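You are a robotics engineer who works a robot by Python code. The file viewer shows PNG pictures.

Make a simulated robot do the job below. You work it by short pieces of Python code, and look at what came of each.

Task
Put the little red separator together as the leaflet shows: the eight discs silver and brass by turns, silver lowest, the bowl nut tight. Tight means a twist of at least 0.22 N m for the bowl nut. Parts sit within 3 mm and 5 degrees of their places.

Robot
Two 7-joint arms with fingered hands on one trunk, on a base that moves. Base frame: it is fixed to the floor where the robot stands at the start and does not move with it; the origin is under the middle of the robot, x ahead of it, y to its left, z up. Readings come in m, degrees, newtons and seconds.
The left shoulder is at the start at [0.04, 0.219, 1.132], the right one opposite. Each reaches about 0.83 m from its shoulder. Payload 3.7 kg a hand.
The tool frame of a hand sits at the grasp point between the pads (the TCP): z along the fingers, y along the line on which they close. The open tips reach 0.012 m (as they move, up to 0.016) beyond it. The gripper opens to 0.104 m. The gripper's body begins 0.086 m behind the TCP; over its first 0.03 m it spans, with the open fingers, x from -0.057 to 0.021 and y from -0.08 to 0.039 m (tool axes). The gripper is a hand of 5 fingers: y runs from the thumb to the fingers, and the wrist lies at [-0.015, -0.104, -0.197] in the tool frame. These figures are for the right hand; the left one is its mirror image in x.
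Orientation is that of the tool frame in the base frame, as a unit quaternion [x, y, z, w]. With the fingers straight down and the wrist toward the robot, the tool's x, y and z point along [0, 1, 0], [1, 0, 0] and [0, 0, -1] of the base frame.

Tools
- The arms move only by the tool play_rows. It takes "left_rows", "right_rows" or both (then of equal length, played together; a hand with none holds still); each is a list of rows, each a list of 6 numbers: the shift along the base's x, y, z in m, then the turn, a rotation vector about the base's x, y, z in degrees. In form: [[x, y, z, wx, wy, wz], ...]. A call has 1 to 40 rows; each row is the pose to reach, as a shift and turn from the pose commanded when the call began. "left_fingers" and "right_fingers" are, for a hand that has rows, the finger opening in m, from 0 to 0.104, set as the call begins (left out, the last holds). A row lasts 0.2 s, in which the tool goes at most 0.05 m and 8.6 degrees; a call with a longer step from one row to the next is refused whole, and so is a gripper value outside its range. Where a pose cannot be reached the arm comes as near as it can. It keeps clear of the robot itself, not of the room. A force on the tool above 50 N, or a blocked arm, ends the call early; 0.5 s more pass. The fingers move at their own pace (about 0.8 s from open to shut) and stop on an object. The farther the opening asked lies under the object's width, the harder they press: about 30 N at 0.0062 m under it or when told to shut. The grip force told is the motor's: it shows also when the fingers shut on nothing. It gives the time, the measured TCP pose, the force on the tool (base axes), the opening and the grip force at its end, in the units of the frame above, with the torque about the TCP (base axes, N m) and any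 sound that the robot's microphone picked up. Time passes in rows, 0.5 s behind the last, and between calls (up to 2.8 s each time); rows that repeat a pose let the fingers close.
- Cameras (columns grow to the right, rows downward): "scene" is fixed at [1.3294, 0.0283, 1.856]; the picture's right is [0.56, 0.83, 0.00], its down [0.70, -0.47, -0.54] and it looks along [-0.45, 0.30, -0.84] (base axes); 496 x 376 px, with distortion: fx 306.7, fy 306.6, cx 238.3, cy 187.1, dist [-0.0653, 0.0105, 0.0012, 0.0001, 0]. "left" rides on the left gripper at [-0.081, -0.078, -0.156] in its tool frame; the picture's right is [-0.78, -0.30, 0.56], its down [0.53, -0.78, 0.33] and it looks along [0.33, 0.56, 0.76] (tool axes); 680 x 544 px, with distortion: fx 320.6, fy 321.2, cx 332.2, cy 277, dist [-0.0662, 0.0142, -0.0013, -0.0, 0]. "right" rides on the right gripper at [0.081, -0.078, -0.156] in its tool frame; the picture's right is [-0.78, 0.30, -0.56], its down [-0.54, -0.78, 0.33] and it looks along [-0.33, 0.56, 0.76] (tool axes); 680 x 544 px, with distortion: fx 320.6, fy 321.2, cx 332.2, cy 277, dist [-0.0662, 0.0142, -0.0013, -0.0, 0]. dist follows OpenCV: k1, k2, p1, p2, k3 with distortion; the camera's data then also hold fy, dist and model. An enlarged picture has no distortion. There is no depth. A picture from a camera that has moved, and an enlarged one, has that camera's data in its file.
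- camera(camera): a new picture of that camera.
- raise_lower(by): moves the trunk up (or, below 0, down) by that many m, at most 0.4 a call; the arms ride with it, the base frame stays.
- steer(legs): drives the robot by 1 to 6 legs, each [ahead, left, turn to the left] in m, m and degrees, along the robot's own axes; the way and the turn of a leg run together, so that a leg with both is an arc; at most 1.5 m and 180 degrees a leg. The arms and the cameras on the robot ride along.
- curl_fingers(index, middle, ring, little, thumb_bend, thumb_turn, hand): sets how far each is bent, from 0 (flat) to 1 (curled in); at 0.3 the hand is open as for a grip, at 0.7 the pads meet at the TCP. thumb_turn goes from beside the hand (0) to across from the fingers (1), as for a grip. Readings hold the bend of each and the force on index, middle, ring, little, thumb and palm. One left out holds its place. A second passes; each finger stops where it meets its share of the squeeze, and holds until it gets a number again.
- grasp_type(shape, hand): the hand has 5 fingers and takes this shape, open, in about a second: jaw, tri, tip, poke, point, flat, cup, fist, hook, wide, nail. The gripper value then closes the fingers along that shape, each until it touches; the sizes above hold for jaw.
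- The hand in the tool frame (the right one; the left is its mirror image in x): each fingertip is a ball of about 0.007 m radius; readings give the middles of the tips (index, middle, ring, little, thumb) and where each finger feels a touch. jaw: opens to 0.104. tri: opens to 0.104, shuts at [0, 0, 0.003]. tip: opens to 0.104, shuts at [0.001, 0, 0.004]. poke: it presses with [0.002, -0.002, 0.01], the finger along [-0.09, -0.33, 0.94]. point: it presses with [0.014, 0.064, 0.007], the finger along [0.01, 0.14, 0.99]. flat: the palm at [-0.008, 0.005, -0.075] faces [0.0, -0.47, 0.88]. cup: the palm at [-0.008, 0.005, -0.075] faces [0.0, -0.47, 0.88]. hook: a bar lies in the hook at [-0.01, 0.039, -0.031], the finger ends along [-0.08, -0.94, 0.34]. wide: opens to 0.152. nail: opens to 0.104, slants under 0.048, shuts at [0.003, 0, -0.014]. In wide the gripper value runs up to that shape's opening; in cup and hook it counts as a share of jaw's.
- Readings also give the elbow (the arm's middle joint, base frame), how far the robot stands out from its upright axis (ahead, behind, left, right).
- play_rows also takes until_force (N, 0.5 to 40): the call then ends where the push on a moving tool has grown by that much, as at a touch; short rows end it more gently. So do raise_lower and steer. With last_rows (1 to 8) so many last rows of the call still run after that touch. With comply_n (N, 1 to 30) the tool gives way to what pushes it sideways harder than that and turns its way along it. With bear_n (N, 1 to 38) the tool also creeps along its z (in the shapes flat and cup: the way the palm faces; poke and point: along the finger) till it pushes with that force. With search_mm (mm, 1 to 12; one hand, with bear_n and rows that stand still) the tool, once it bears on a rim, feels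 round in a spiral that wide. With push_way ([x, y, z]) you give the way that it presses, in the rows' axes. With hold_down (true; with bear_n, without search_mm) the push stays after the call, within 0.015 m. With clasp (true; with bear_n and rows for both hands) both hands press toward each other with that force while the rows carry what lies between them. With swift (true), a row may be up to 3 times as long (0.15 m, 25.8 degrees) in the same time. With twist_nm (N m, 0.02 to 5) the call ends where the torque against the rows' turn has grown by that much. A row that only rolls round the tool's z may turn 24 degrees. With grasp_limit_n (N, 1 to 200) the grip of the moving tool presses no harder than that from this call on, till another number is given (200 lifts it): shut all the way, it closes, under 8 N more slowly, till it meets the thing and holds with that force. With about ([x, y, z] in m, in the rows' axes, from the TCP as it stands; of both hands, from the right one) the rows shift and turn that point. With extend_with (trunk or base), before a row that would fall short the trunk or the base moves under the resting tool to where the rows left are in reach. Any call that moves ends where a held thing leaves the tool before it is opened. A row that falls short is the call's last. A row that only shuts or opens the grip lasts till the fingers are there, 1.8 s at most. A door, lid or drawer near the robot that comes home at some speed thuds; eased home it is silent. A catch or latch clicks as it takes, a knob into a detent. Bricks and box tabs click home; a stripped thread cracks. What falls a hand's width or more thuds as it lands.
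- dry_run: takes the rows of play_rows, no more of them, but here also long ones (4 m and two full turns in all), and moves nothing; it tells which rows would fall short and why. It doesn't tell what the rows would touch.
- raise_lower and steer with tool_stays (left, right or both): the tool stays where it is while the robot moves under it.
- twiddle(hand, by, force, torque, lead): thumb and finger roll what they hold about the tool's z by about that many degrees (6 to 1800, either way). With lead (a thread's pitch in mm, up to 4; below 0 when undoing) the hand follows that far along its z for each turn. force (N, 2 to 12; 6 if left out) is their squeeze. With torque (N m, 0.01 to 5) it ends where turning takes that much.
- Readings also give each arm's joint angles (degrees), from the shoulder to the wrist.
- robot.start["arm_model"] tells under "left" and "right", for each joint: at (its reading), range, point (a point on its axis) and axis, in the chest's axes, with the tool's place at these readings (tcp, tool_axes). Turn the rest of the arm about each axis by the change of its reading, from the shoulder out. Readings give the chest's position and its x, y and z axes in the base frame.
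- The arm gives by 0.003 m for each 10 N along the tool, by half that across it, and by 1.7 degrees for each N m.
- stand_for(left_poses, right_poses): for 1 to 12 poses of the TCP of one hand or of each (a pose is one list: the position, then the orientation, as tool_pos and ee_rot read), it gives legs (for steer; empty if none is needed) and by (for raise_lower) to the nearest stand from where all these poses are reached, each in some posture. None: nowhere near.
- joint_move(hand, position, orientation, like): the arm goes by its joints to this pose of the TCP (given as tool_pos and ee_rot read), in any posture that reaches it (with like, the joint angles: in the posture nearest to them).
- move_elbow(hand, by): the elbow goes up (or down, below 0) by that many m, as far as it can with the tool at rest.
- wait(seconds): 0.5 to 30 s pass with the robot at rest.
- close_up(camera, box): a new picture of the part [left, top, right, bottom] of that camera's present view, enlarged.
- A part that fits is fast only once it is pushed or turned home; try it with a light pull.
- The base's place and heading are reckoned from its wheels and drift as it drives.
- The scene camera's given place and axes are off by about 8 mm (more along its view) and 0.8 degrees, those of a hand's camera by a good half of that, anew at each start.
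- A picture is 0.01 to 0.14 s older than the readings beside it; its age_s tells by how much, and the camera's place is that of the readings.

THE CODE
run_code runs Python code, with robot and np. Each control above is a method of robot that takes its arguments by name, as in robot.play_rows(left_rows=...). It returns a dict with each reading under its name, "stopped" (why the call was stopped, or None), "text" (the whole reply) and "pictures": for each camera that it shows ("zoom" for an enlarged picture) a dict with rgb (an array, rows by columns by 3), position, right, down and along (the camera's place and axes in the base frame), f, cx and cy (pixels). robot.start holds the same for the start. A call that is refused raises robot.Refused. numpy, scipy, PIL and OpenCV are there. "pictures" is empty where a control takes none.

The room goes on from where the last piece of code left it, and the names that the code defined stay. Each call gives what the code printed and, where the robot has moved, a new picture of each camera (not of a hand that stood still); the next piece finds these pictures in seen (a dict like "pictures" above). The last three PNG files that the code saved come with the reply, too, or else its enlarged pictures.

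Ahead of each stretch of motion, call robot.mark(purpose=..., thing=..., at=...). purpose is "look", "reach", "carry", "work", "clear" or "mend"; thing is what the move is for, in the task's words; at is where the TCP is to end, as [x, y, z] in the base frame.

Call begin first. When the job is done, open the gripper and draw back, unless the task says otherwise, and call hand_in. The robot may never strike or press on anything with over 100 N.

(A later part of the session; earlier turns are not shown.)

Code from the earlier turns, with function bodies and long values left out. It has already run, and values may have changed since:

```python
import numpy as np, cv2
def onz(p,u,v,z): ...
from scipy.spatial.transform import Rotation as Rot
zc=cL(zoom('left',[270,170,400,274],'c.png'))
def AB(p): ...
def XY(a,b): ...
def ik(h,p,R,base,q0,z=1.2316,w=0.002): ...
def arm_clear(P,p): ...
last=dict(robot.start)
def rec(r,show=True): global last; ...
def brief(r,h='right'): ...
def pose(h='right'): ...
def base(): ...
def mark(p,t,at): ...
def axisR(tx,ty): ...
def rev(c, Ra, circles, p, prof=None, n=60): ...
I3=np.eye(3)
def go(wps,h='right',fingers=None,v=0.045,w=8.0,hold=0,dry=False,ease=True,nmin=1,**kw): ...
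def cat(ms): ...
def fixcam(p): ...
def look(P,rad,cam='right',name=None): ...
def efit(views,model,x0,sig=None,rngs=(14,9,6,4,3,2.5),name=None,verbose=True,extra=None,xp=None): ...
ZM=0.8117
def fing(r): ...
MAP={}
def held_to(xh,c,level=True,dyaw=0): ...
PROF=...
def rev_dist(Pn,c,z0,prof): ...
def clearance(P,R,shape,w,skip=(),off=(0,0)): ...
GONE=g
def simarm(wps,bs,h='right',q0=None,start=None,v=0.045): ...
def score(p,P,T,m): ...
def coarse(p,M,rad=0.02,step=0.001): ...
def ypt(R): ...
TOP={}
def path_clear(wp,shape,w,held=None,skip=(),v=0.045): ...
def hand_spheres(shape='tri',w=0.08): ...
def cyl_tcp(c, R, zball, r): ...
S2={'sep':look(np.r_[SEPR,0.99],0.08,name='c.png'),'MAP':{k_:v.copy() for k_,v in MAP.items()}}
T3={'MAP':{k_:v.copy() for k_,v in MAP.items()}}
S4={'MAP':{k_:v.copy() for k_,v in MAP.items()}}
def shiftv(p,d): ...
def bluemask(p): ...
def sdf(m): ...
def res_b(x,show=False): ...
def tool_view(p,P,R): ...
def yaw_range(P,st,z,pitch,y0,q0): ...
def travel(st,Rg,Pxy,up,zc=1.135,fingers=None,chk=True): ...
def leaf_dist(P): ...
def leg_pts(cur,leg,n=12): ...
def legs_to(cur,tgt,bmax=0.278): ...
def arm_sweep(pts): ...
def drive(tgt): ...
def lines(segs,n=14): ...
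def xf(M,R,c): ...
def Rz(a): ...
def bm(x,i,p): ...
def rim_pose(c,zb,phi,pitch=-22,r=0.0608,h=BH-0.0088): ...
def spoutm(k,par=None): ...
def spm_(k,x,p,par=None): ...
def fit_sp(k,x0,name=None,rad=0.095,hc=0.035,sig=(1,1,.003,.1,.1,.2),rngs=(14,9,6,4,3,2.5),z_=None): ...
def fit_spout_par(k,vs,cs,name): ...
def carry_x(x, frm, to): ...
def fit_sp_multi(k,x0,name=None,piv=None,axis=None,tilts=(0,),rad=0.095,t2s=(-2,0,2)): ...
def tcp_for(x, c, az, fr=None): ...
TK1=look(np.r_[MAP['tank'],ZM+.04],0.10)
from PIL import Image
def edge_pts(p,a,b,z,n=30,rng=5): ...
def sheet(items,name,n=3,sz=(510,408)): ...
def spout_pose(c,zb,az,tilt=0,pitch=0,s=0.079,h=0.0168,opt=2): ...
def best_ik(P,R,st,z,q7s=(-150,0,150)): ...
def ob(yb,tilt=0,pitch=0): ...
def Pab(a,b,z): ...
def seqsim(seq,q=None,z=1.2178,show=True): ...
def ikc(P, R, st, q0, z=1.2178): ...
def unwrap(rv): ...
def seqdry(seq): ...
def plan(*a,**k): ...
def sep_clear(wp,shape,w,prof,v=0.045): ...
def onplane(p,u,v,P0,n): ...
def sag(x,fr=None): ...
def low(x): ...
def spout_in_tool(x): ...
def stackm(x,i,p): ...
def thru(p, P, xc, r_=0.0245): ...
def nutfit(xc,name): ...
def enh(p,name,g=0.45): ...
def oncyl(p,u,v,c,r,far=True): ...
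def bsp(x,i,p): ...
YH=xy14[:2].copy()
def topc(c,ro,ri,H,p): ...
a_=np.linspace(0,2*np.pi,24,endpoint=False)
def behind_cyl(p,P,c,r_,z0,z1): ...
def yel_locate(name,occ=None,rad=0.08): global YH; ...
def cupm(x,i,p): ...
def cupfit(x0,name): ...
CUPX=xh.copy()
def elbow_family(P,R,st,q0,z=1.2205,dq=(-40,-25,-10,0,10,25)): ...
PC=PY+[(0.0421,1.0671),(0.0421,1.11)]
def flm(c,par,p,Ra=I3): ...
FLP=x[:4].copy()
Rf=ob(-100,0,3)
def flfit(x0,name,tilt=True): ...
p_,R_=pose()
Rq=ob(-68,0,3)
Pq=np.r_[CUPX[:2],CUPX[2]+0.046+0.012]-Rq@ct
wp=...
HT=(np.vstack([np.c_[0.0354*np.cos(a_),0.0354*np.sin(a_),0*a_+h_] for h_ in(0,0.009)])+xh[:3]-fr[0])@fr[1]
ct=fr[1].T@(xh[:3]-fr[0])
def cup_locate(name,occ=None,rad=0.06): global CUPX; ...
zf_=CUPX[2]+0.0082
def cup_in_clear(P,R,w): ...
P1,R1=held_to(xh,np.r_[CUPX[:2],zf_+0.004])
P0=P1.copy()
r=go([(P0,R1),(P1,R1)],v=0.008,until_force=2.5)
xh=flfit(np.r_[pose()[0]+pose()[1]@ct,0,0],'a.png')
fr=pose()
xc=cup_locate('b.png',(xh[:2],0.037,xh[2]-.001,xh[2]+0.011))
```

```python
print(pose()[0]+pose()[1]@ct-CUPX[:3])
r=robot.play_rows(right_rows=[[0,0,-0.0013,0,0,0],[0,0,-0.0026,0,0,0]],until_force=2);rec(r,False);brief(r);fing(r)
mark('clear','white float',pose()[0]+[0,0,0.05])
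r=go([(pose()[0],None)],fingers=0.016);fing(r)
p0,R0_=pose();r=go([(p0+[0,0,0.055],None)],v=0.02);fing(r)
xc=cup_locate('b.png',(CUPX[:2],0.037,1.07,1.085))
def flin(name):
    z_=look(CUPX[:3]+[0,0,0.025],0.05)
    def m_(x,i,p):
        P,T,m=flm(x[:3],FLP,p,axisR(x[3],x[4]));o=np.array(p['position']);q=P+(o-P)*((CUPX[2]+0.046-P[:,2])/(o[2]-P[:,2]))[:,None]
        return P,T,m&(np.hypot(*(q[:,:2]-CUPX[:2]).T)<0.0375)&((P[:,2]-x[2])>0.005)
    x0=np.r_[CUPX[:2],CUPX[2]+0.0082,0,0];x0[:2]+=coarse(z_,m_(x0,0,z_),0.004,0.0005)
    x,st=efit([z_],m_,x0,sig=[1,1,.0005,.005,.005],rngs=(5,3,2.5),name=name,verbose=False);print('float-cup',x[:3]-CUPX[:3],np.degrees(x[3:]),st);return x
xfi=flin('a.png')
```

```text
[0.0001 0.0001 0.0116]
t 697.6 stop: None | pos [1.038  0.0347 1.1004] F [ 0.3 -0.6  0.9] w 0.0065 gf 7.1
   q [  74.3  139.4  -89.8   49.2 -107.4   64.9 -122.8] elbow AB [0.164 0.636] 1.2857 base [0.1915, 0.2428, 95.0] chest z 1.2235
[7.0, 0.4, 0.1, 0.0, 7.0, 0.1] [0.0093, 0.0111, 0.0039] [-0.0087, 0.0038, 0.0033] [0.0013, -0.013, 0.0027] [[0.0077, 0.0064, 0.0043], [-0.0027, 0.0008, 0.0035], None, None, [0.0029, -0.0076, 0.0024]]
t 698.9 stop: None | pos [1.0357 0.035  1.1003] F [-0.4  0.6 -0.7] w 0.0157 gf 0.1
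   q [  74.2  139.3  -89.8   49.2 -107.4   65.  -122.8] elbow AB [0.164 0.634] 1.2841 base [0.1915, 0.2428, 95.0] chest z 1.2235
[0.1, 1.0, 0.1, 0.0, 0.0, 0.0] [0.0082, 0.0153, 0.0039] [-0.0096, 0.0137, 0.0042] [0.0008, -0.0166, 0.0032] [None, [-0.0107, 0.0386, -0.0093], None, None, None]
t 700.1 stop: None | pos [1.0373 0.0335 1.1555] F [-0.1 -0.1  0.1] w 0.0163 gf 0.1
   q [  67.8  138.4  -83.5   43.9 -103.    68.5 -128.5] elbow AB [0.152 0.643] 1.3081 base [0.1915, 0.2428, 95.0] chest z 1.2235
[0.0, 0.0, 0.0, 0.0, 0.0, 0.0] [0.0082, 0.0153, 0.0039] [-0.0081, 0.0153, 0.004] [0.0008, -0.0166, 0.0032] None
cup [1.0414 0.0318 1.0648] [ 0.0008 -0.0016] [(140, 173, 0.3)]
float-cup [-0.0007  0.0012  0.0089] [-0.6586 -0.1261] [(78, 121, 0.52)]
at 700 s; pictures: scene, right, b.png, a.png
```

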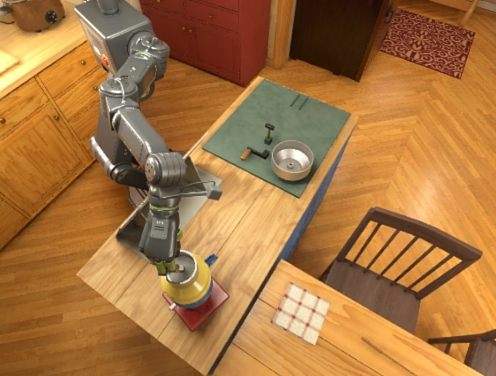

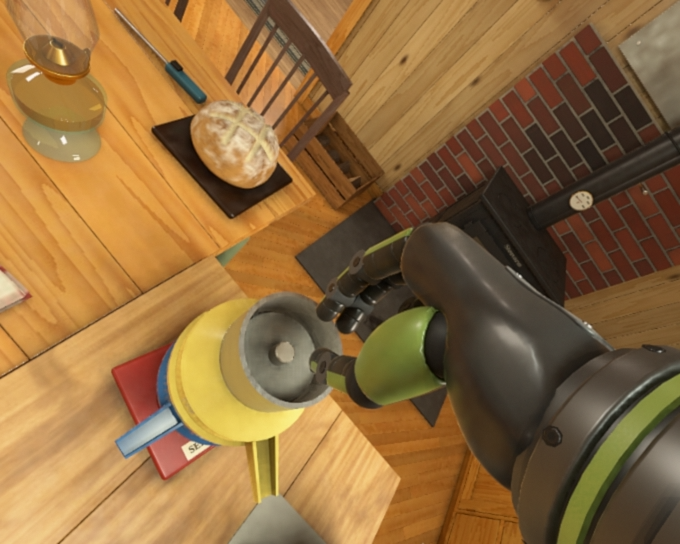

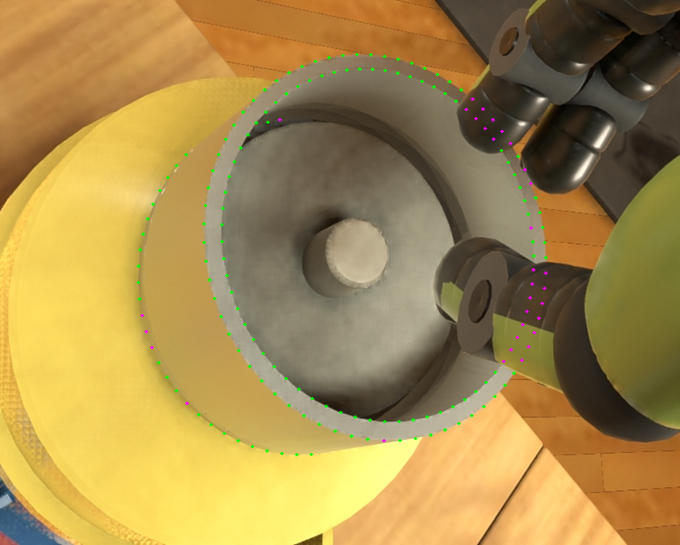

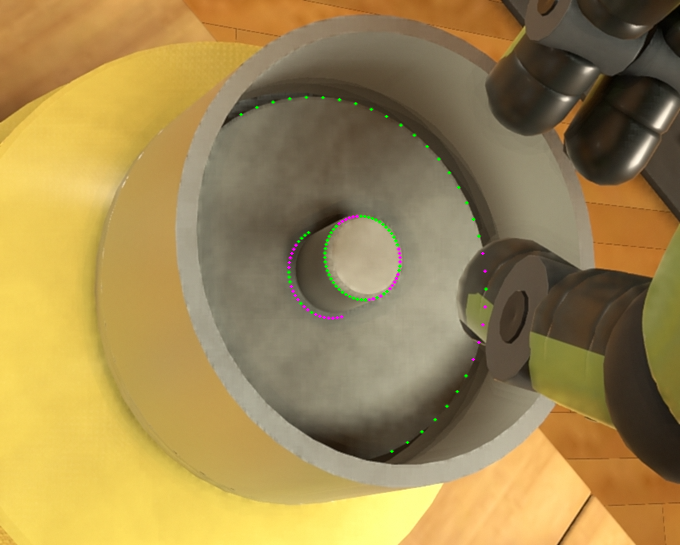

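```python
xyl=yel_locate(None,(CUPX[:2],0.044,CUPX[2]+0.002,CUPX[2]+0.048));print('cup-yellow',CUPX[:3]-xyl-[0,0,0.0604],'float-yellow',xfi[:2]-xyl[:2])
tv=[TOP['tank'],S2['tank'],T3['tank'],S4['tank'],TK1,zc]
sheet(list(zip(['TOP','S2','T3','S4','TK1','zc'],tv)),'a.png',3,(560,448))
print([ (np.round(p['position'],2),round(p['f'])) for p in tv])
```

```text
yellow [1.0415 0.0316 1.0063] [-0.0001 -0.0001] [(59, 61, 0.32)]
cup-yellow [-0.0001  0.0002 -0.0019] float-yellow [-0.0008  0.0014]
[(array([0.62, 0.79, 1.3 ]), 811), (array([0.5 , 0.75, 1.05]), 804), (array([0.49, 0.65, 1.3 ]), 1427), (array([0.49, 0.65, 1.02]), 752), (array([0.76, 0.79, 1.33]), 1348), (array([0.28, 0.39, 1.35]), 1662)]
at 700 s; pictures: a.png
```

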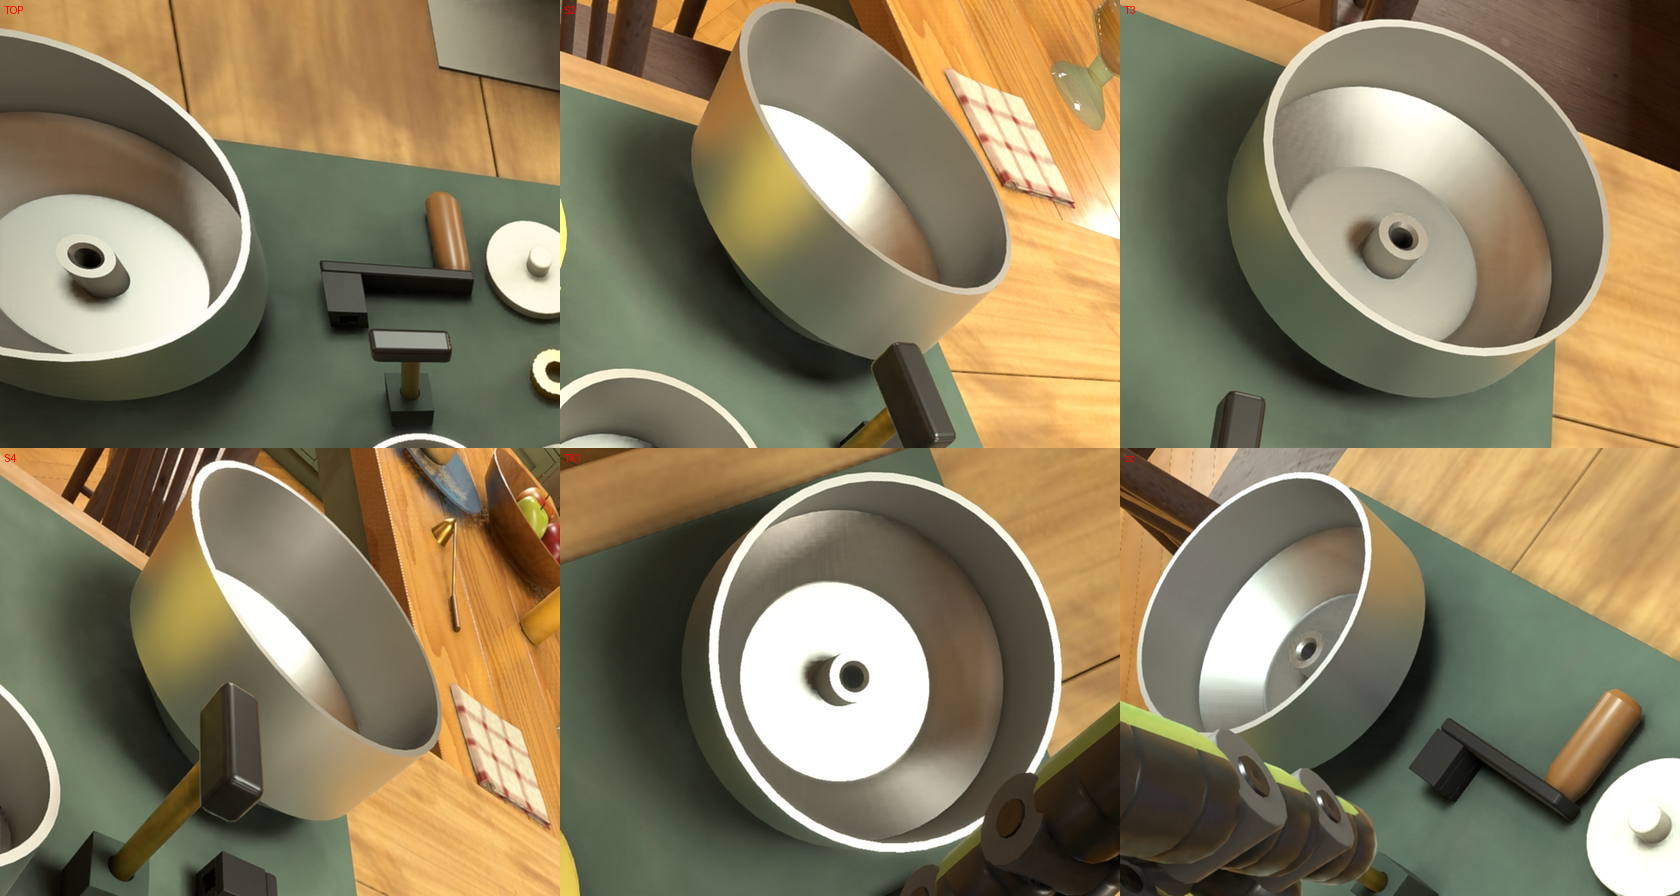

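```python
def inside_vis(p,P,c,Ra,ri,H):
    o=(np.array(p['position'])-c)@Ra;b=(P-c)@Ra;q=b+(o-b)*((H-b[:,2])/(o[2]-b[:,2]))[:,None];return np.hypot(q[:,0],q[:,1])<ri-0.001
def tankm(c,par,p,Ra=I3,parts='all',n=72):
    ro,ri,H,hj,hjo,rf,hf,rb,rh,hb=par
    A=[rev(c,Ra,[(ro,H,'all'),(ri,H,'all')],p,None,n=n)]
    if parts!='rim':
        A.append(rev(c,Ra,[(ro,hjo,'near')],p,None,n=n))
        for cc,nn in (([(ri,hj,'all'),(rf,hf,'all')],n),([(rb,hb,'all'),(rh,hb,'all')],24)):
            P,T,m=rev(c,Ra,cc,p,None,n=nn);A.append((P,T,m&inside_vis(p,P,c,Ra,ri,H)))
    return cat(A)
vs=tv[:5];par=np.array([0.079,0.0755,0.082,0.035,0.033,0.044,0.008,0.0095,0.0055,0.026]);cs=[]
for p in vs:
    best=None
    for H in (0.078,0.082,0.086):
        pr=par.copy();pr[2]=H;c=np.r_[0.825,0.612,ZM];M=tankm(c,pr,p,parts='rim');d=coarse(p,M,0.018,0.001);s_=score(p,M[0]+np.r_[d,0],M[1],M[2])
        if best is None or s_>best[0]: best=(s_,c[:2]+d,H)
    cs.append(best[1]);print(best)
x,st=efit(vs,lambda x,i,p:tankm(np.r_[x[3+2*i:5+2*i],ZM],np.r_[x[:3],par[3:]],p,parts='rim'),np.r_[par[:3],np.concatenate(cs)],rngs=(9,6,4,3,2.5))
par[:3]=x[:3];cs=x[3:].reshape(-1,2)
# inner circles by search
def srch(rs,hs,mode='all',ins=True,n=72):
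    best=[]
    for r_ in rs:
        for h in hs:
            s_=0
            for p,c in zip(vs,cs):
                c=np.r_[c,ZM];P,T,m=rev(c,I3,[(r_,h,mode)],p,None,n=n)
                if ins: m=m&inside_vis(p,P,c,I3,par[1],par[2])
                if m.sum()>3: s_+=score(p,P,T,m)
            best.append((s_,round(r_,4),round(h,4)))
    return sorted(best)[::-1][:3]
print(srch([par[1]],np.arange(0.02,0.05,0.0005)));print(srch([par[0]],np.arange(0.02,0.05,0.0005),'near',False))
print(srch(np.arange(0.036,0.052,0.001),np.arange(0.002,0.016,0.001)));print(srch(np.arange(0.008,0.013,0.0005),np.arange(0.018,0.036,0.001),n=30))
```

```text
(np.float32(5.2209215), array([0.824, 0.611]), 0.086)
(np.float32(6.059164), array([0.815, 0.613]), 0.086)
(np.float32(6.0977497), array([0.823, 0.617]), 0.086)
(np.float32(6.1785407), array([0.817, 0.615]), 0.086)
(np.float32(7.518994), array([0.825, 0.61 ]), 0.086)
fit [0.0782 0.0782 0.0836 0.8244 0.6111 0.8204 0.6129 0.8232 0.6172 0.8219 0.6166 0.824  0.6102] [(49, 144, 0.55), (104, 144, 0.67), (75, 144, 0.46), (88, 144, 0.54), (80, 144, 0.52)]
[(np.float32(22.357489), np.float64(0.0782), np.float64(0.034)), (np.float32(21.822077), np.float64(0.0782), np.float64(0.0345)), (np.float32(21.325447), np.float64(0.0782), np.float64(0.0335))]
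[(np.float32(20.221992), np.float64(0.0782), np.float64(0.032)), (np.float32(19.784456), np.float64(0.0782), np.float64(0.0325)), (np.float32(19.617096), np.float64(0.0782), np.float64(0.0315))]
[(np.float32(22.905447), np.float64(0.048), np.float64(0.013)), (np.float32(21.394276), np.float64(0.047), np.float64(0.014)), (np.float32(19.971004), np.float64(0.048), np.float64(0.014))]
[(np.float32(18.974863), np.float64(0.0115), np.float64(0.034)), (np.float32(17.958578), np.float64(0.012), np.float64(0.034)), (np.float32(17.45252), np.float64(0.008), np.float64(0.035))]
at 700 s; pictures: none, as the robot has not moved
```

```python
res=[]
for ro in (0.078,0.080,0.082):
  for H in (0.080,0.084,0.088):
    pr=par.copy();pr[:3]=ro,ro-0.0034,H;c_=[]
    for p,c in zip(vs,cs):
        c=np.r_[c,ZM];c_.append(c[:2]+coarse(p,tankm(c,pr,p,parts='rim',n=48),0.008,0.001))
    x,st=efit(vs,lambda x,i,p:tankm(np.r_[x[2+2*i:4+2*i],ZM],np.r_[x[0],x[0]-0.0034,x[1],par[3:]],p,parts='rim'),np.r_[ro,H,np.concatenate(c_)],rngs=(4,3,2.5),verbose=False)
    res.append((sum(s[0] for s in st),x));print(ro,H,x[:2],[s[0] for s in st])
x=max(res,key=lambda a:a[0])[1];par[:3]=x[0],x[0]-0.0034,x[1];cs=x[2:].reshape(-1,2)
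a=srch([par[1]],np.arange(0.02,0.05,0.0005));b=srch([par[0]],np.arange(0.02,0.05,0.0005),'near',False)
c_=srch(np.arange(0.040,0.052,0.001),np.arange(0.002,0.018,0.001));d=srch(np.arange(0.009,0.013,0.0005),np.arange(0.024,0.04,0.001),n=30);print(a[0],b[0],c_[0],d[0])
par[3]=a[0][2];par[4]=b[0][2];par[5:7]=c_[0][1:];par[7]=d[0][1];par[9]=d[0][2];par[8]=0.006
x,st=efit(vs,lambda x,i,p:tankm(np.r_[x[10+3*i:13+3*i]],x[:10],p),np.r_[par,np.c_[cs,np.full(5,ZM)].ravel()],sig=[1]*10+[1,1,.0007]*5,rngs=(5,3,2.5),name='t.png')
TKP=x[:10].copy();im=np.array(Image.open('t.png'));Image.fromarray(np.vstack([im[:,680:680*3],im[:,680*3:]])).save('a.png')
```

```text
0.078 0.08 [0.0792 0.078 ] [39, 69, 62, 35, 51]
0.078 0.084 [0.0783 0.0833] [41, 76, 66, 80, 61]
0.078 0.088 [0.08   0.0833] [77, 59, 144, 141, 136]
0.08 0.08 [0.08   0.0833] [77, 139, 144, 142, 136]
0.08 0.084 [0.08   0.0833] [77, 138, 144, 143, 135]
0.08 0.088 [0.079  0.0886] [77, 79, 144, 76, 136]
0.082 0.08 [0.0824 0.0787] [39, 139, 60, 55, 56]
0.082 0.084 [0.0818 0.0829] [44, 75, 70, 91, 63]
0.082 0.088 [0.0815 0.0874] [39, 55, 59, 54, 44]
(np.float32(28.528551), np.float64(0.0766), np.float64(0.0345)) (np.float32(26.024143), np.float64(0.08), np.float64(0.032)) (np.float32(20.56319), np.float64(0.048), np.float64(0.009)) (np.float32(14.646706), np.float64(0.009), np.float64(0.036))
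fit [0.0801 0.0764 0.0833 0.0344 0.0323 0.0481 0.0091 0.0094 0.0056 0.0354 0.8262 0.6094 0.8115 0.8198 0.611  0.8118 0.8249 0.6166 0.8121 0.8242 0.615  0.8116
 0.8256 0.6085 0.8114] [(178, 309, 0.31), (185, 198, 0.22), (268, 299, 0.29), (188, 195, 0.29), (280, 330, 0.27)]
at 700 s; pictures: a.png
```

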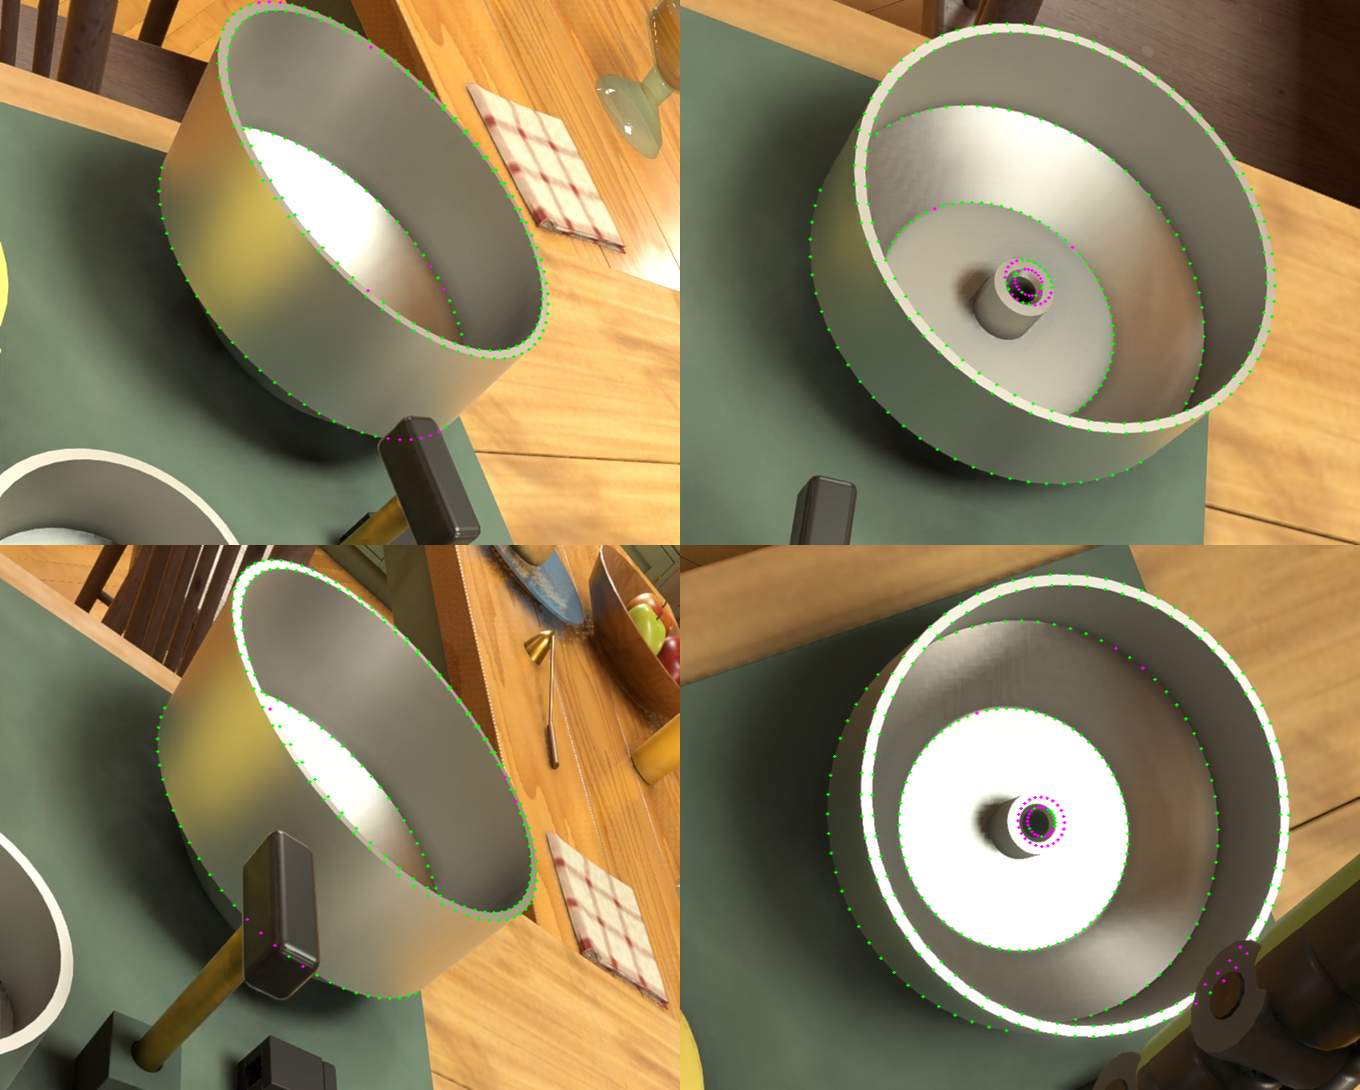

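```python
cs3=x[10:].reshape(-1,3);v3=[vs[0],vs[2],vs[4]];c3=cs3[[0,2,4]];best=None
for hb in (0.026,0.028,0.03,0.032):
    y,st=efit(v3,lambda y,i,p:rev(c3[i],I3,[(y[0],y[2],'all'),(y[1],y[2],'all')],p,None,n=36),[0.011,0.0063,hb],rngs=(6,4,2.5),verbose=False);print(y,st)
    if best is None or sum(s[0] for s in st)>best[0]: best=(sum(s[0] for s in st),y)
TKP[7:10]=best[1]
REF1=look(np.r_[YH,1.0],0.12,name='b.png');REF1x=dict(cup=CUPX.copy(),yel=xyl.copy())
PROF['tank']=[(0.05,0),(0.05,0.005),(0.08,0.0323),(0.08,0.0833)]
MAP['tank']=np.array([0.8255,0.6085])
def tank_in_clear(P,R,w,c):
    S=hand_spheres('tri',w);W=S[:,:3]@R.T+P;r_=np.hypot(*(W[:,:2]-c[:2]).T);h=W[:,2]-c[2]
    pr=np.vstack([np.linspace((0.0,0.0091),(0.048,0.0091),20),np.linspace((0.048,0.0091),(0.0764,0.0344),20),np.linspace((0.0764,0.0344),(0.0764,0.0833),25)])
    d=np.hypot(r_[:,None]-pr[:,0],h[:,None]-pr[:,1]).min(1)-S[:,3];i=np.argmin(np.where(h>0.03,d,9));return round(float(d[i]),4),S[i].round(3)
for yb in (-60,-30,0):
    R=ob(yb,0,0);P=cyl_tcp(MAP['tank'],R,ZM+0.0225,0.011)
    q,e,J=ik('right',P,R,base(),np.array([50,85,-75,90,-120,70,-60.]),z=1.2205,w=0.004)
    print(yb,clearance(P,R,'tri',0.04,skip=('tank',)),tank_in_clear(P,R,0.04,np.r_[MAP['tank'],ZM]),q.round(),round(e,2),round(arm_clear(J,P),3),AB(J[3]).round(2),J[3][2].round(2))
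```

```text
[0.0114 0.0055 0.0289] [(40, 72, 0.57), (40, 72, 0.46), (41, 72, 0.36)]
[0.0114 0.0055 0.0289] [(40, 72, 0.58), (39, 72, 0.44), (41, 72, 0.37)]
[0.012  0.0073 0.0313] [(72, 72, 0.26), (70, 72, 0.21), (52, 72, 0.29)]
[0.012  0.0073 0.0313] [(72, 72, 0.25), (70, 72, 0.21), (52, 72, 0.29)]
-60 (np.float64(0.0632), 'tap') (0.0141, array([ 0.   , -0.03 , -0.005,  0.008])) [  50.   77.  -77.   72. -120.   87.  -47.] 0.0 0.109 [-0.09  0.81] 1.17
-30 (np.float64(0.0612), 'tap') (0.0141, array([ 0.   , -0.03 , -0.005,  0.008])) [  46.   86.  -79.   86. -129.   70.  -61.] 0.0 0.114 [-0.04  0.8 ] 1.19
0 (np.float64(0.0736), 'tap') (0.0141, array([ 0.   , -0.03 , -0.005,  0.008])) [  42.   94.  -83.   92. -138.   47.  -76.] 0.0 0.111 [-0.01  0.8 ] 1.22
at 700 s; pictures: b.png
```

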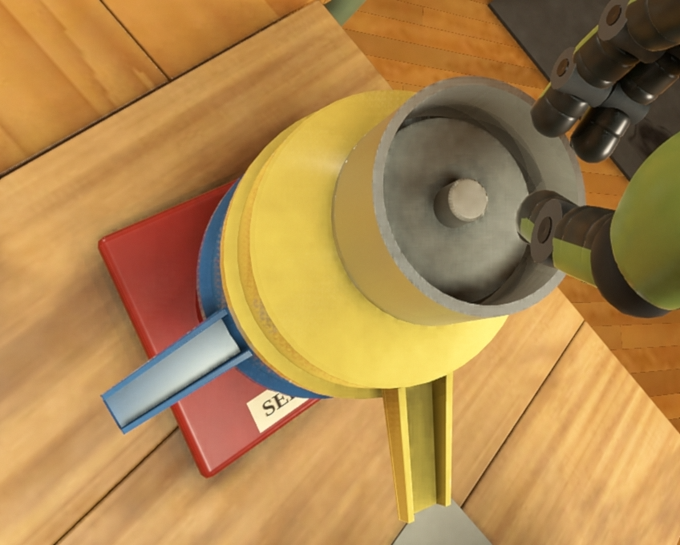

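```python
p0,R0_=pose();Rt=ob(-35,0,0);Pt=cyl_tcp(MAP['tank'],Rt,ZM+0.0225,0.012)
wp=[(Pab(0.25,0.97,1.15),ob(-64,0,0)),(Pab(0.0,0.99,1.07),ob(-50,0,-3)),(Pab(-0.2,1.0,0.97),ob(-38,0,0)),(Pt+[0,0,0.08],Rt)]
path_clear(wp,'tri',0.045);simarm(wp,base());print(sep_clear(wp,'tri',0.045,PC)[:6]);assert go(wp,dry=True)
mark('reach','tank',Pt)
r=go(wp,fingers=0.044)
def tankfit(x0,name,tilt=True,cr=0.004,rad=0.09):
    z_=look(np.array(x0[:3])+[0,0,0.05],rad);m_=lambda x,i,p:tankm(x[:3],TKP,p,axisR(x[3],x[4]))
    x0=np.array(x0,float);x0[:2]+=coarse(z_,m_(x0,0,z_),cr,cr/8)
    x,st=efit([z_],m_,x0,sig=[1,1,.003]+[.1 if tilt else .001]*2,rngs=(8,5,3,2.5),name=name,verbose=False)
    print('tank',x[:3],'tilt',np.degrees(x[3:5]).round(1),st);return x
xt=tankfit(np.r_[MAP['tank'],ZM,0,0],'a.png',False,0.012)
```

```text
hand (np.float64(0.0115), 'tank') mat 0.0948 held (9, '')
arm axis to leaflet 0.143 at 16 / 17 ik err 0.0 q end [  50.   91.  -71.   91. -125.   83.  -64.] elbow [-0.03  0.8 ] 1.22
[0.033, 0.035, 0.036, 0.065, 0.099, 0.137]
17 rows: every row is in reach
t 704.7 stop: None | pos [0.8237 0.6102 0.9161] F [ 0.1 -0.1  0.3] w 0.0424 gf 0.1
   q [  46.5   91.1  -67.6   91.3 -125.3   82.8  -64. ] elbow AB [-0.028  0.8  ] 1.2185 base [0.1915, 0.2428, 95.0] chest z 1.2213
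tank [0.8244 0.605  0.811 ] tilt [ 0.  -0.1] [(277, 329, 0.33)]
at 705 s; pictures: scene, right, a.png
```

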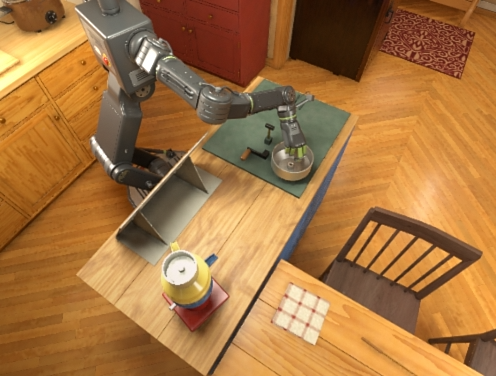

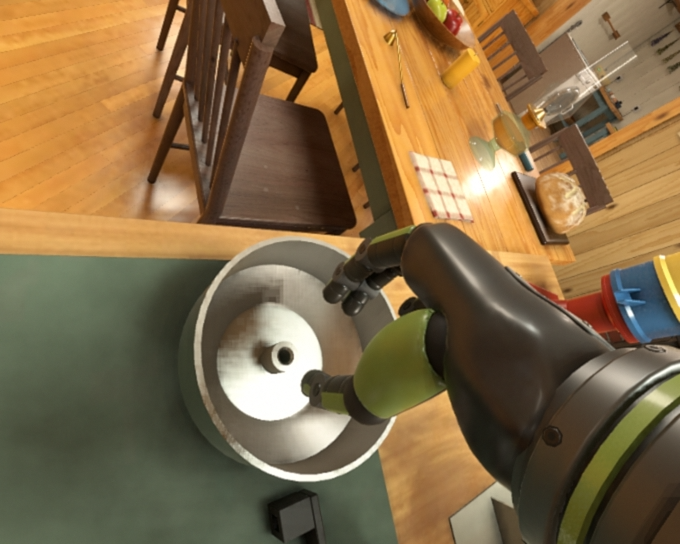

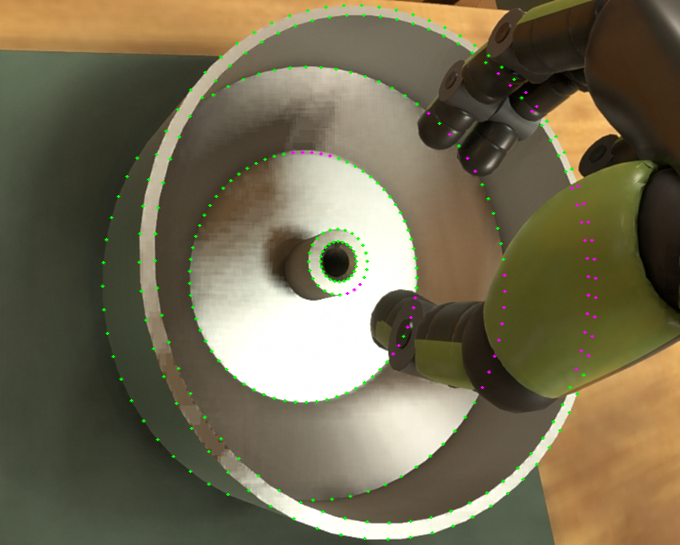

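```python
SD1=look(np.r_[YH,0.99],0.11,name='b.png')
MAP['tank']=xt[:2].copy();Pt=cyl_tcp(xt,Rt,xt[2]+0.0242,0.012)
wp=[(Pt+[0,0,0.05],Rt),(Pt,Rt)]
assert go(wp,dry=True,v=0.02)
mark('reach','tank',Pt)
r=go(wp,v=0.02,until_force=4);fing(r)
xt=tankfit(xt,'a.png',False,0.003);p_,R_=pose();print(R_.T@(xt[:3]+[0,0,0.0242]-p_))
```

```text
6 rows: every row is in reach
t 708.3 stop: None | pos [0.8249 0.6052 0.8397] F [0.2 0.8 0.5] w 0.0424 gf 0.1
   q [  40.2   85.3  -72.    85.4 -128.4   73.9  -57.9] elbow AB [-0.047  0.804] 1.1922 base [0.1915, 0.2428, 95.0] chest z 1.2213
[0.0, 0.1, 0.0, 0.0, 0.0, 0.0] [0.0081, 0.029, 0.004] [-0.0085, 0.0291, 0.004] [0.0003, -0.0298, 0.0024] None
tank [0.8263 0.6048 0.8121] tilt [ 0.1 -0.1] [(222, 320, 0.35)]
[-0.0001  0.0014  0.0034]
at 708 s; pictures: scene, right, b.png, a.png
```

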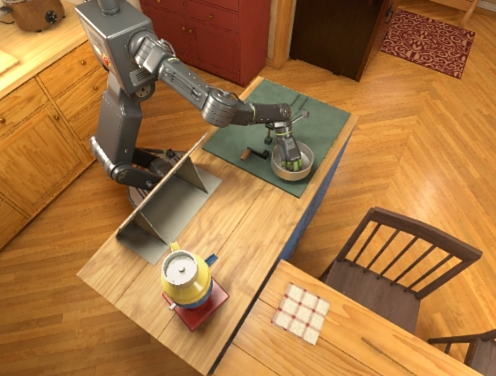

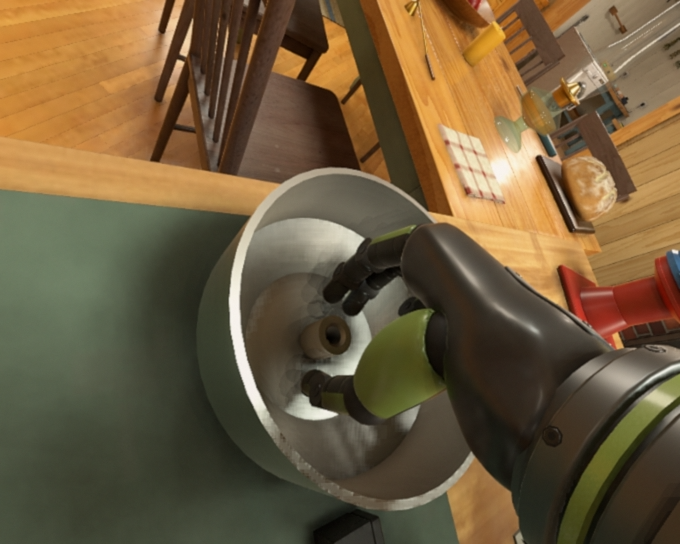

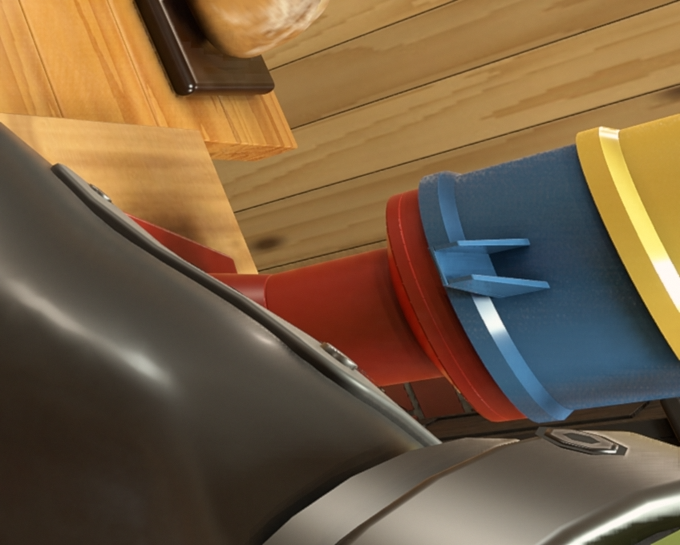

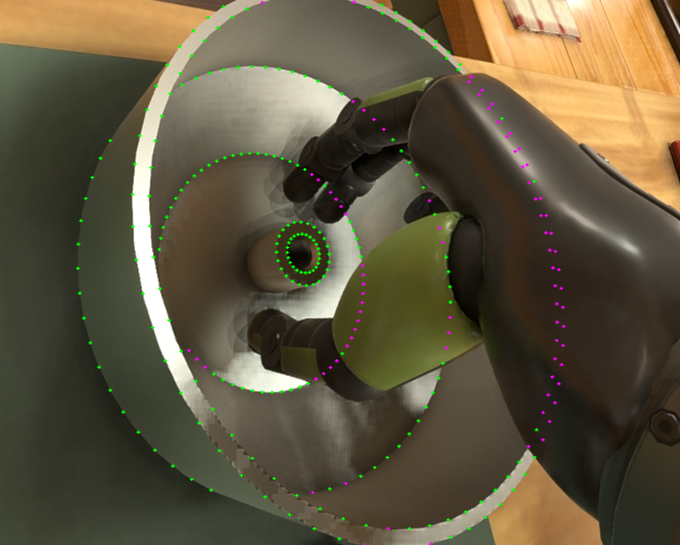

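```python
r=go([(pose()[0],None)],fingers=0,grasp_limit_n=24,hold=7);fing(r)
if r['right_finger forces'][4]<16: r=robot.wait(seconds=1);rec(r,False);fing(r)
fr=pose();ct=fr[1].T@(xt[:3]-fr[0])
if r['right_finger forces'][4]>14:
    mark('carry','tank',np.r_[CUPX[:2],1.132])
    r=go([(fr[0]+[0,0,0.03],None)],v=0.012);fing(r);print(r['right_moment'])
    xh=tankfit(np.r_[pose()[0]+pose()[1]@ct,0,0],'a.png');fr=pose();ct=fr[1].T@(xh[:3]-fr[0]);print(ct)
    Ts=look(xh[:3]+[0,0,.03],0.11,cam='scene',name='c.png')
```

```text
t 711.2 stop: None | pos [0.8249 0.605  0.8397] F [0.  0.7 0. ] w 0.0143 gf 16.3
   q [  40.2   85.3  -72.    85.4 -128.5   73.9  -57.9] elbow AB [-0.047  0.804] 1.1922 base [0.1915, 0.2428, 95.0] chest z 1.2213
[7.8, 6.5, 0.0, 0.1, 14.7, 0.0] [0.0079, 0.0137, 0.0037] [-0.0096, 0.0098, 0.0035] [0.0001, -0.016, 0.0034] [[0.0081, 0.0099, 0.0035], [-0.0072, 0.0063, 0.0024], None, None, [0.0008, -0.0113, 0.0032]]
[7.8, 6.5, 0.0, 0.1, 14.8, 0.1] [0.0079, 0.0137, 0.0037] [-0.0096, 0.0098, 0.0035] [0.0001, -0.016, 0.0034] [[0.0077, 0.0103, 0.0037], [-0.0067, 0.0064, 0.0025], None, None, [0.0006, -0.0108, 0.003]]
t 713.3 stop: None | pos [0.8238 0.6035 0.8689] F [ 0.5 -0.3 -2.5] w 0.0129 gf 24.5
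   q [  41.8   88.2  -70.1   88.7 -127.1   77.   -59.7] elbow AB [-0.036  0.803] 1.2065 base [0.1915, 0.2428, 95.0] chest z 1.2213
[11.7, 10.5, 0.0, 0.0, 19.7, 0.0] [0.0087, 0.0135, 0.0044] [-0.0096, 0.0098, 0.0035] [-0.0015, -0.0154, 0.0023] [[0.0079, 0.0102, 0.0039], [-0.0068, 0.0058, 0.0051], None, None, [-0.0003, -0.0106, 0.0028]]
[-0.04, 0.01, 0.02]
tank [0.8252 0.6037 0.841 ] tilt [-0.4  1.6] [(223, 316, 0.32)]
[0.0005 0.0013 0.0279]
at 713 s; pictures: scene, right, a.png, c.png
```

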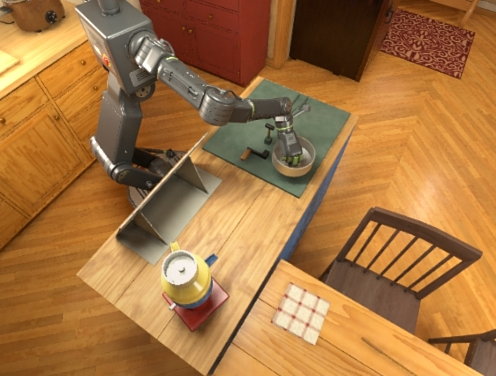

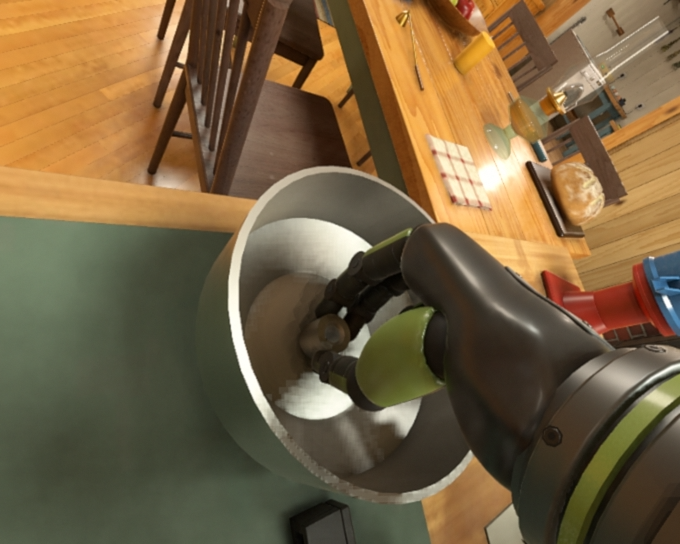

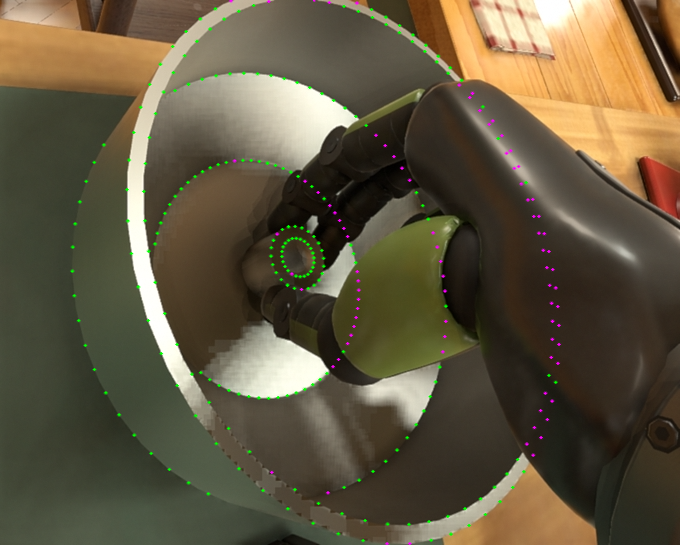

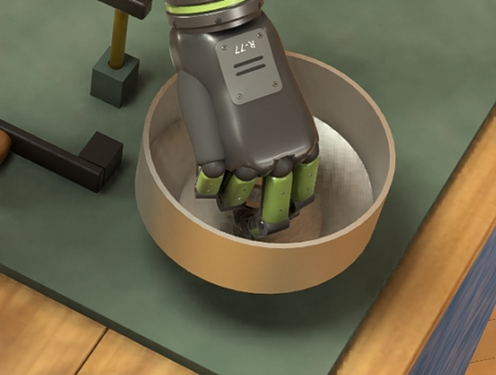

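```python
CUP0=np.array([1.0409,0.0327])
Pq,Rq=held_to(xh,np.r_[CUP0,1.1105+0.018],dyaw=-33);print(ypt(Rq),Pq)
wp=[(fr[0]+[0,0,0.05],fr[1]),(Pab(-0.1,1.0,1.02),ob(-42,0,0)),(Pab(0.1,0.99,1.14),ob(-52,0,-1)),(Pab(0.27,0.975,1.172),ob(-63,0,-1)),(Pq,Rq)]
HT=(np.vstack([np.c_[r_*np.cos(a_),r_*np.sin(a_),0*a_+h_] for r_,h_ in[(0.05,0),(0.08,0.032),(0.08,0.083)]])@axisR(*xh[3:]).T+xh[:3]-fr[0])@fr[1]
path_clear(wp,'tri',0.013,held=HT,skip=('tank',),v=0.035);simarm(wp,base())
o=[]
for r_ in np.array(plan(wp,v=0.035)):
    W=HT@(Rot.from_rotvec(r_[3:],degrees=True).as_matrix()@fr[1]).T+fr[0]+r_[:3];o.append(round(float(rev_dist(W,CUP0,0,PC).min()),3))
print(o[-12:])
assert go(wp,dry=True,v=0.035) and min(o)>0.012
r=go(wp,v=0.035);fing(r);GONE.add('tank')
xh=tankfit(np.r_[pose()[0]+pose()[1]@ct,0,0],'a.png');fr=pose();ct=fr[1].T@(xh[:3]-fr[0]);print(ct)
Ts=look(xh[:3]+[0,0,-.01],0.13,cam='scene',name='c.png')
```

```text
[-68.    0.7   1.6] [1.0389 0.0336 1.1564]
hand (np.float64(0.0918), 'tap') mat 0.0576 held (0.0394, 'mat')
arm axis to leaflet 0.13 at 0 / 20 ik err 0.0 q end [  68.  136.  -82.   38. -101.   70. -133.] elbow [0.15 0.65] 1.31
[0.191, 0.165, 0.138, 0.111, 0.088, 0.07, 0.048, 0.032, 0.03, 0.025, 0.021, 0.02]
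25 rows: every row is in reach
t 717.4 stop: stopped in row 19 (right hand): the held thing left the tool; the commanded pose is now the measured one | pos [0.9676 0.2417 1.1578] F [-0.1 -0.3  0.2] w 0.0002 gf 14.9
   q [  59.   142.4  -73.3   82.5 -100.5   79.  -105. ] elbow AB [0.146 0.627] 1.3472 base [0.1915, 0.2427, 95.0] chest z 1.2215
heard thud
[0.1, 0.0, 0.0, 0.0, 0.0, 0.1] [0.0091, 0.0049, 0.004] [-0.0087, 0.0045, 0.0037] [0.0008, -0.0058, 0.003] None
tank [0.9643 0.238  1.1296] tilt [ 0.  -0.5] [(87, 322, 0.72)]
[-0.005  -0.0003  0.0282]
at 718 s; pictures: scene, right, a.png, c.png
```

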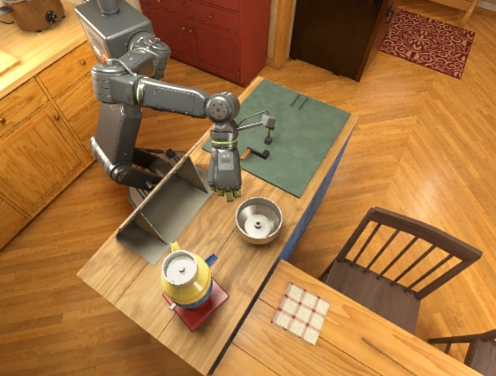

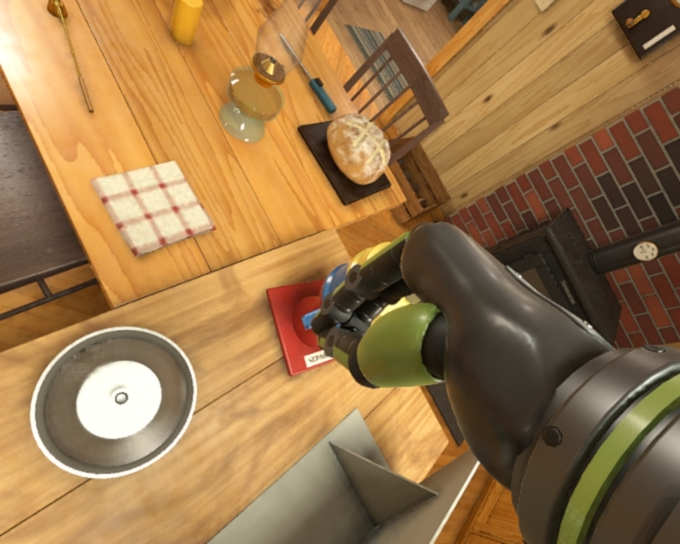

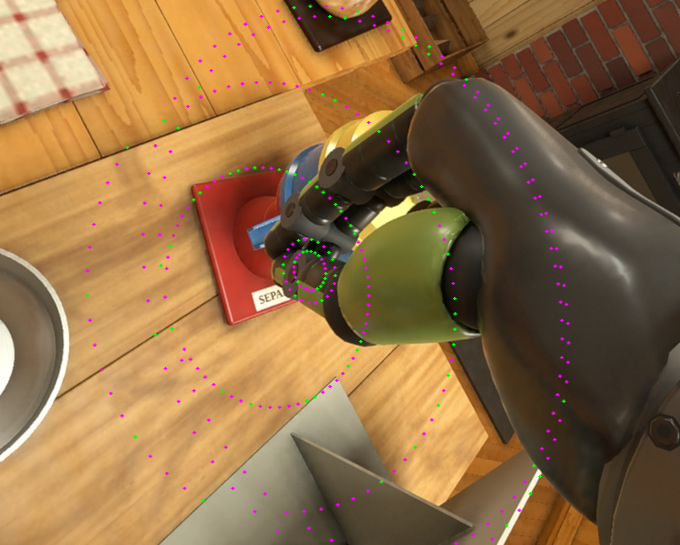

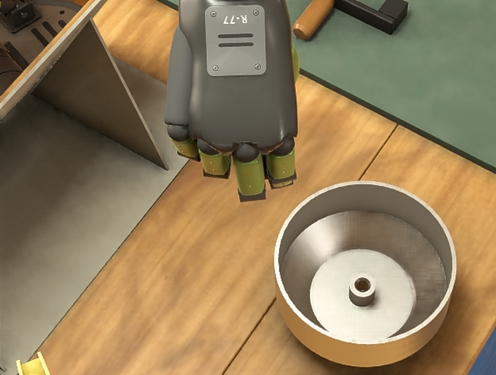

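```python
V=fixcam(robot.camera(camera='right')['pictures']['right'])
g=onz(V,121,398,0.804+0.031);print(g,AB(g))
xt=tankfit(np.r_[g[:2],0.804,0,0],'a.png',True,0.012);print(AB(xt[:2]))
MAP['tank']=xt[:2].copy();GONE.discard('tank')
Ts=look([np.r_[YH,1.0],np.r_[MAP['tank'],0.85]],0.1,cam='scene',name='b.png')
Ms=look([np.r_[MAP['tap'],0.85],np.r_[XY(-0.22,0.85),0.82]],0.07,cam='scene',name='c.png')
print(last['right_joint angles'],AB(pose()[0]),ypt(pose()[1]))
```

```text
[0.9551 0.3456 0.835 ] [0.0621 1.0138]
tank [0.9551 0.3452 0.7986] tilt [-0.1 -0. ] [(304, 336, 0.31)]
[0.0625 1.0136]
[59.0, 142.4, -73.3, 82.5, -100.5, 79.0, -105.0] [0.1625 0.984 ] [-56.2   0.2  -0.8]
at 718 s; pictures: a.png, b.png, c.png
```

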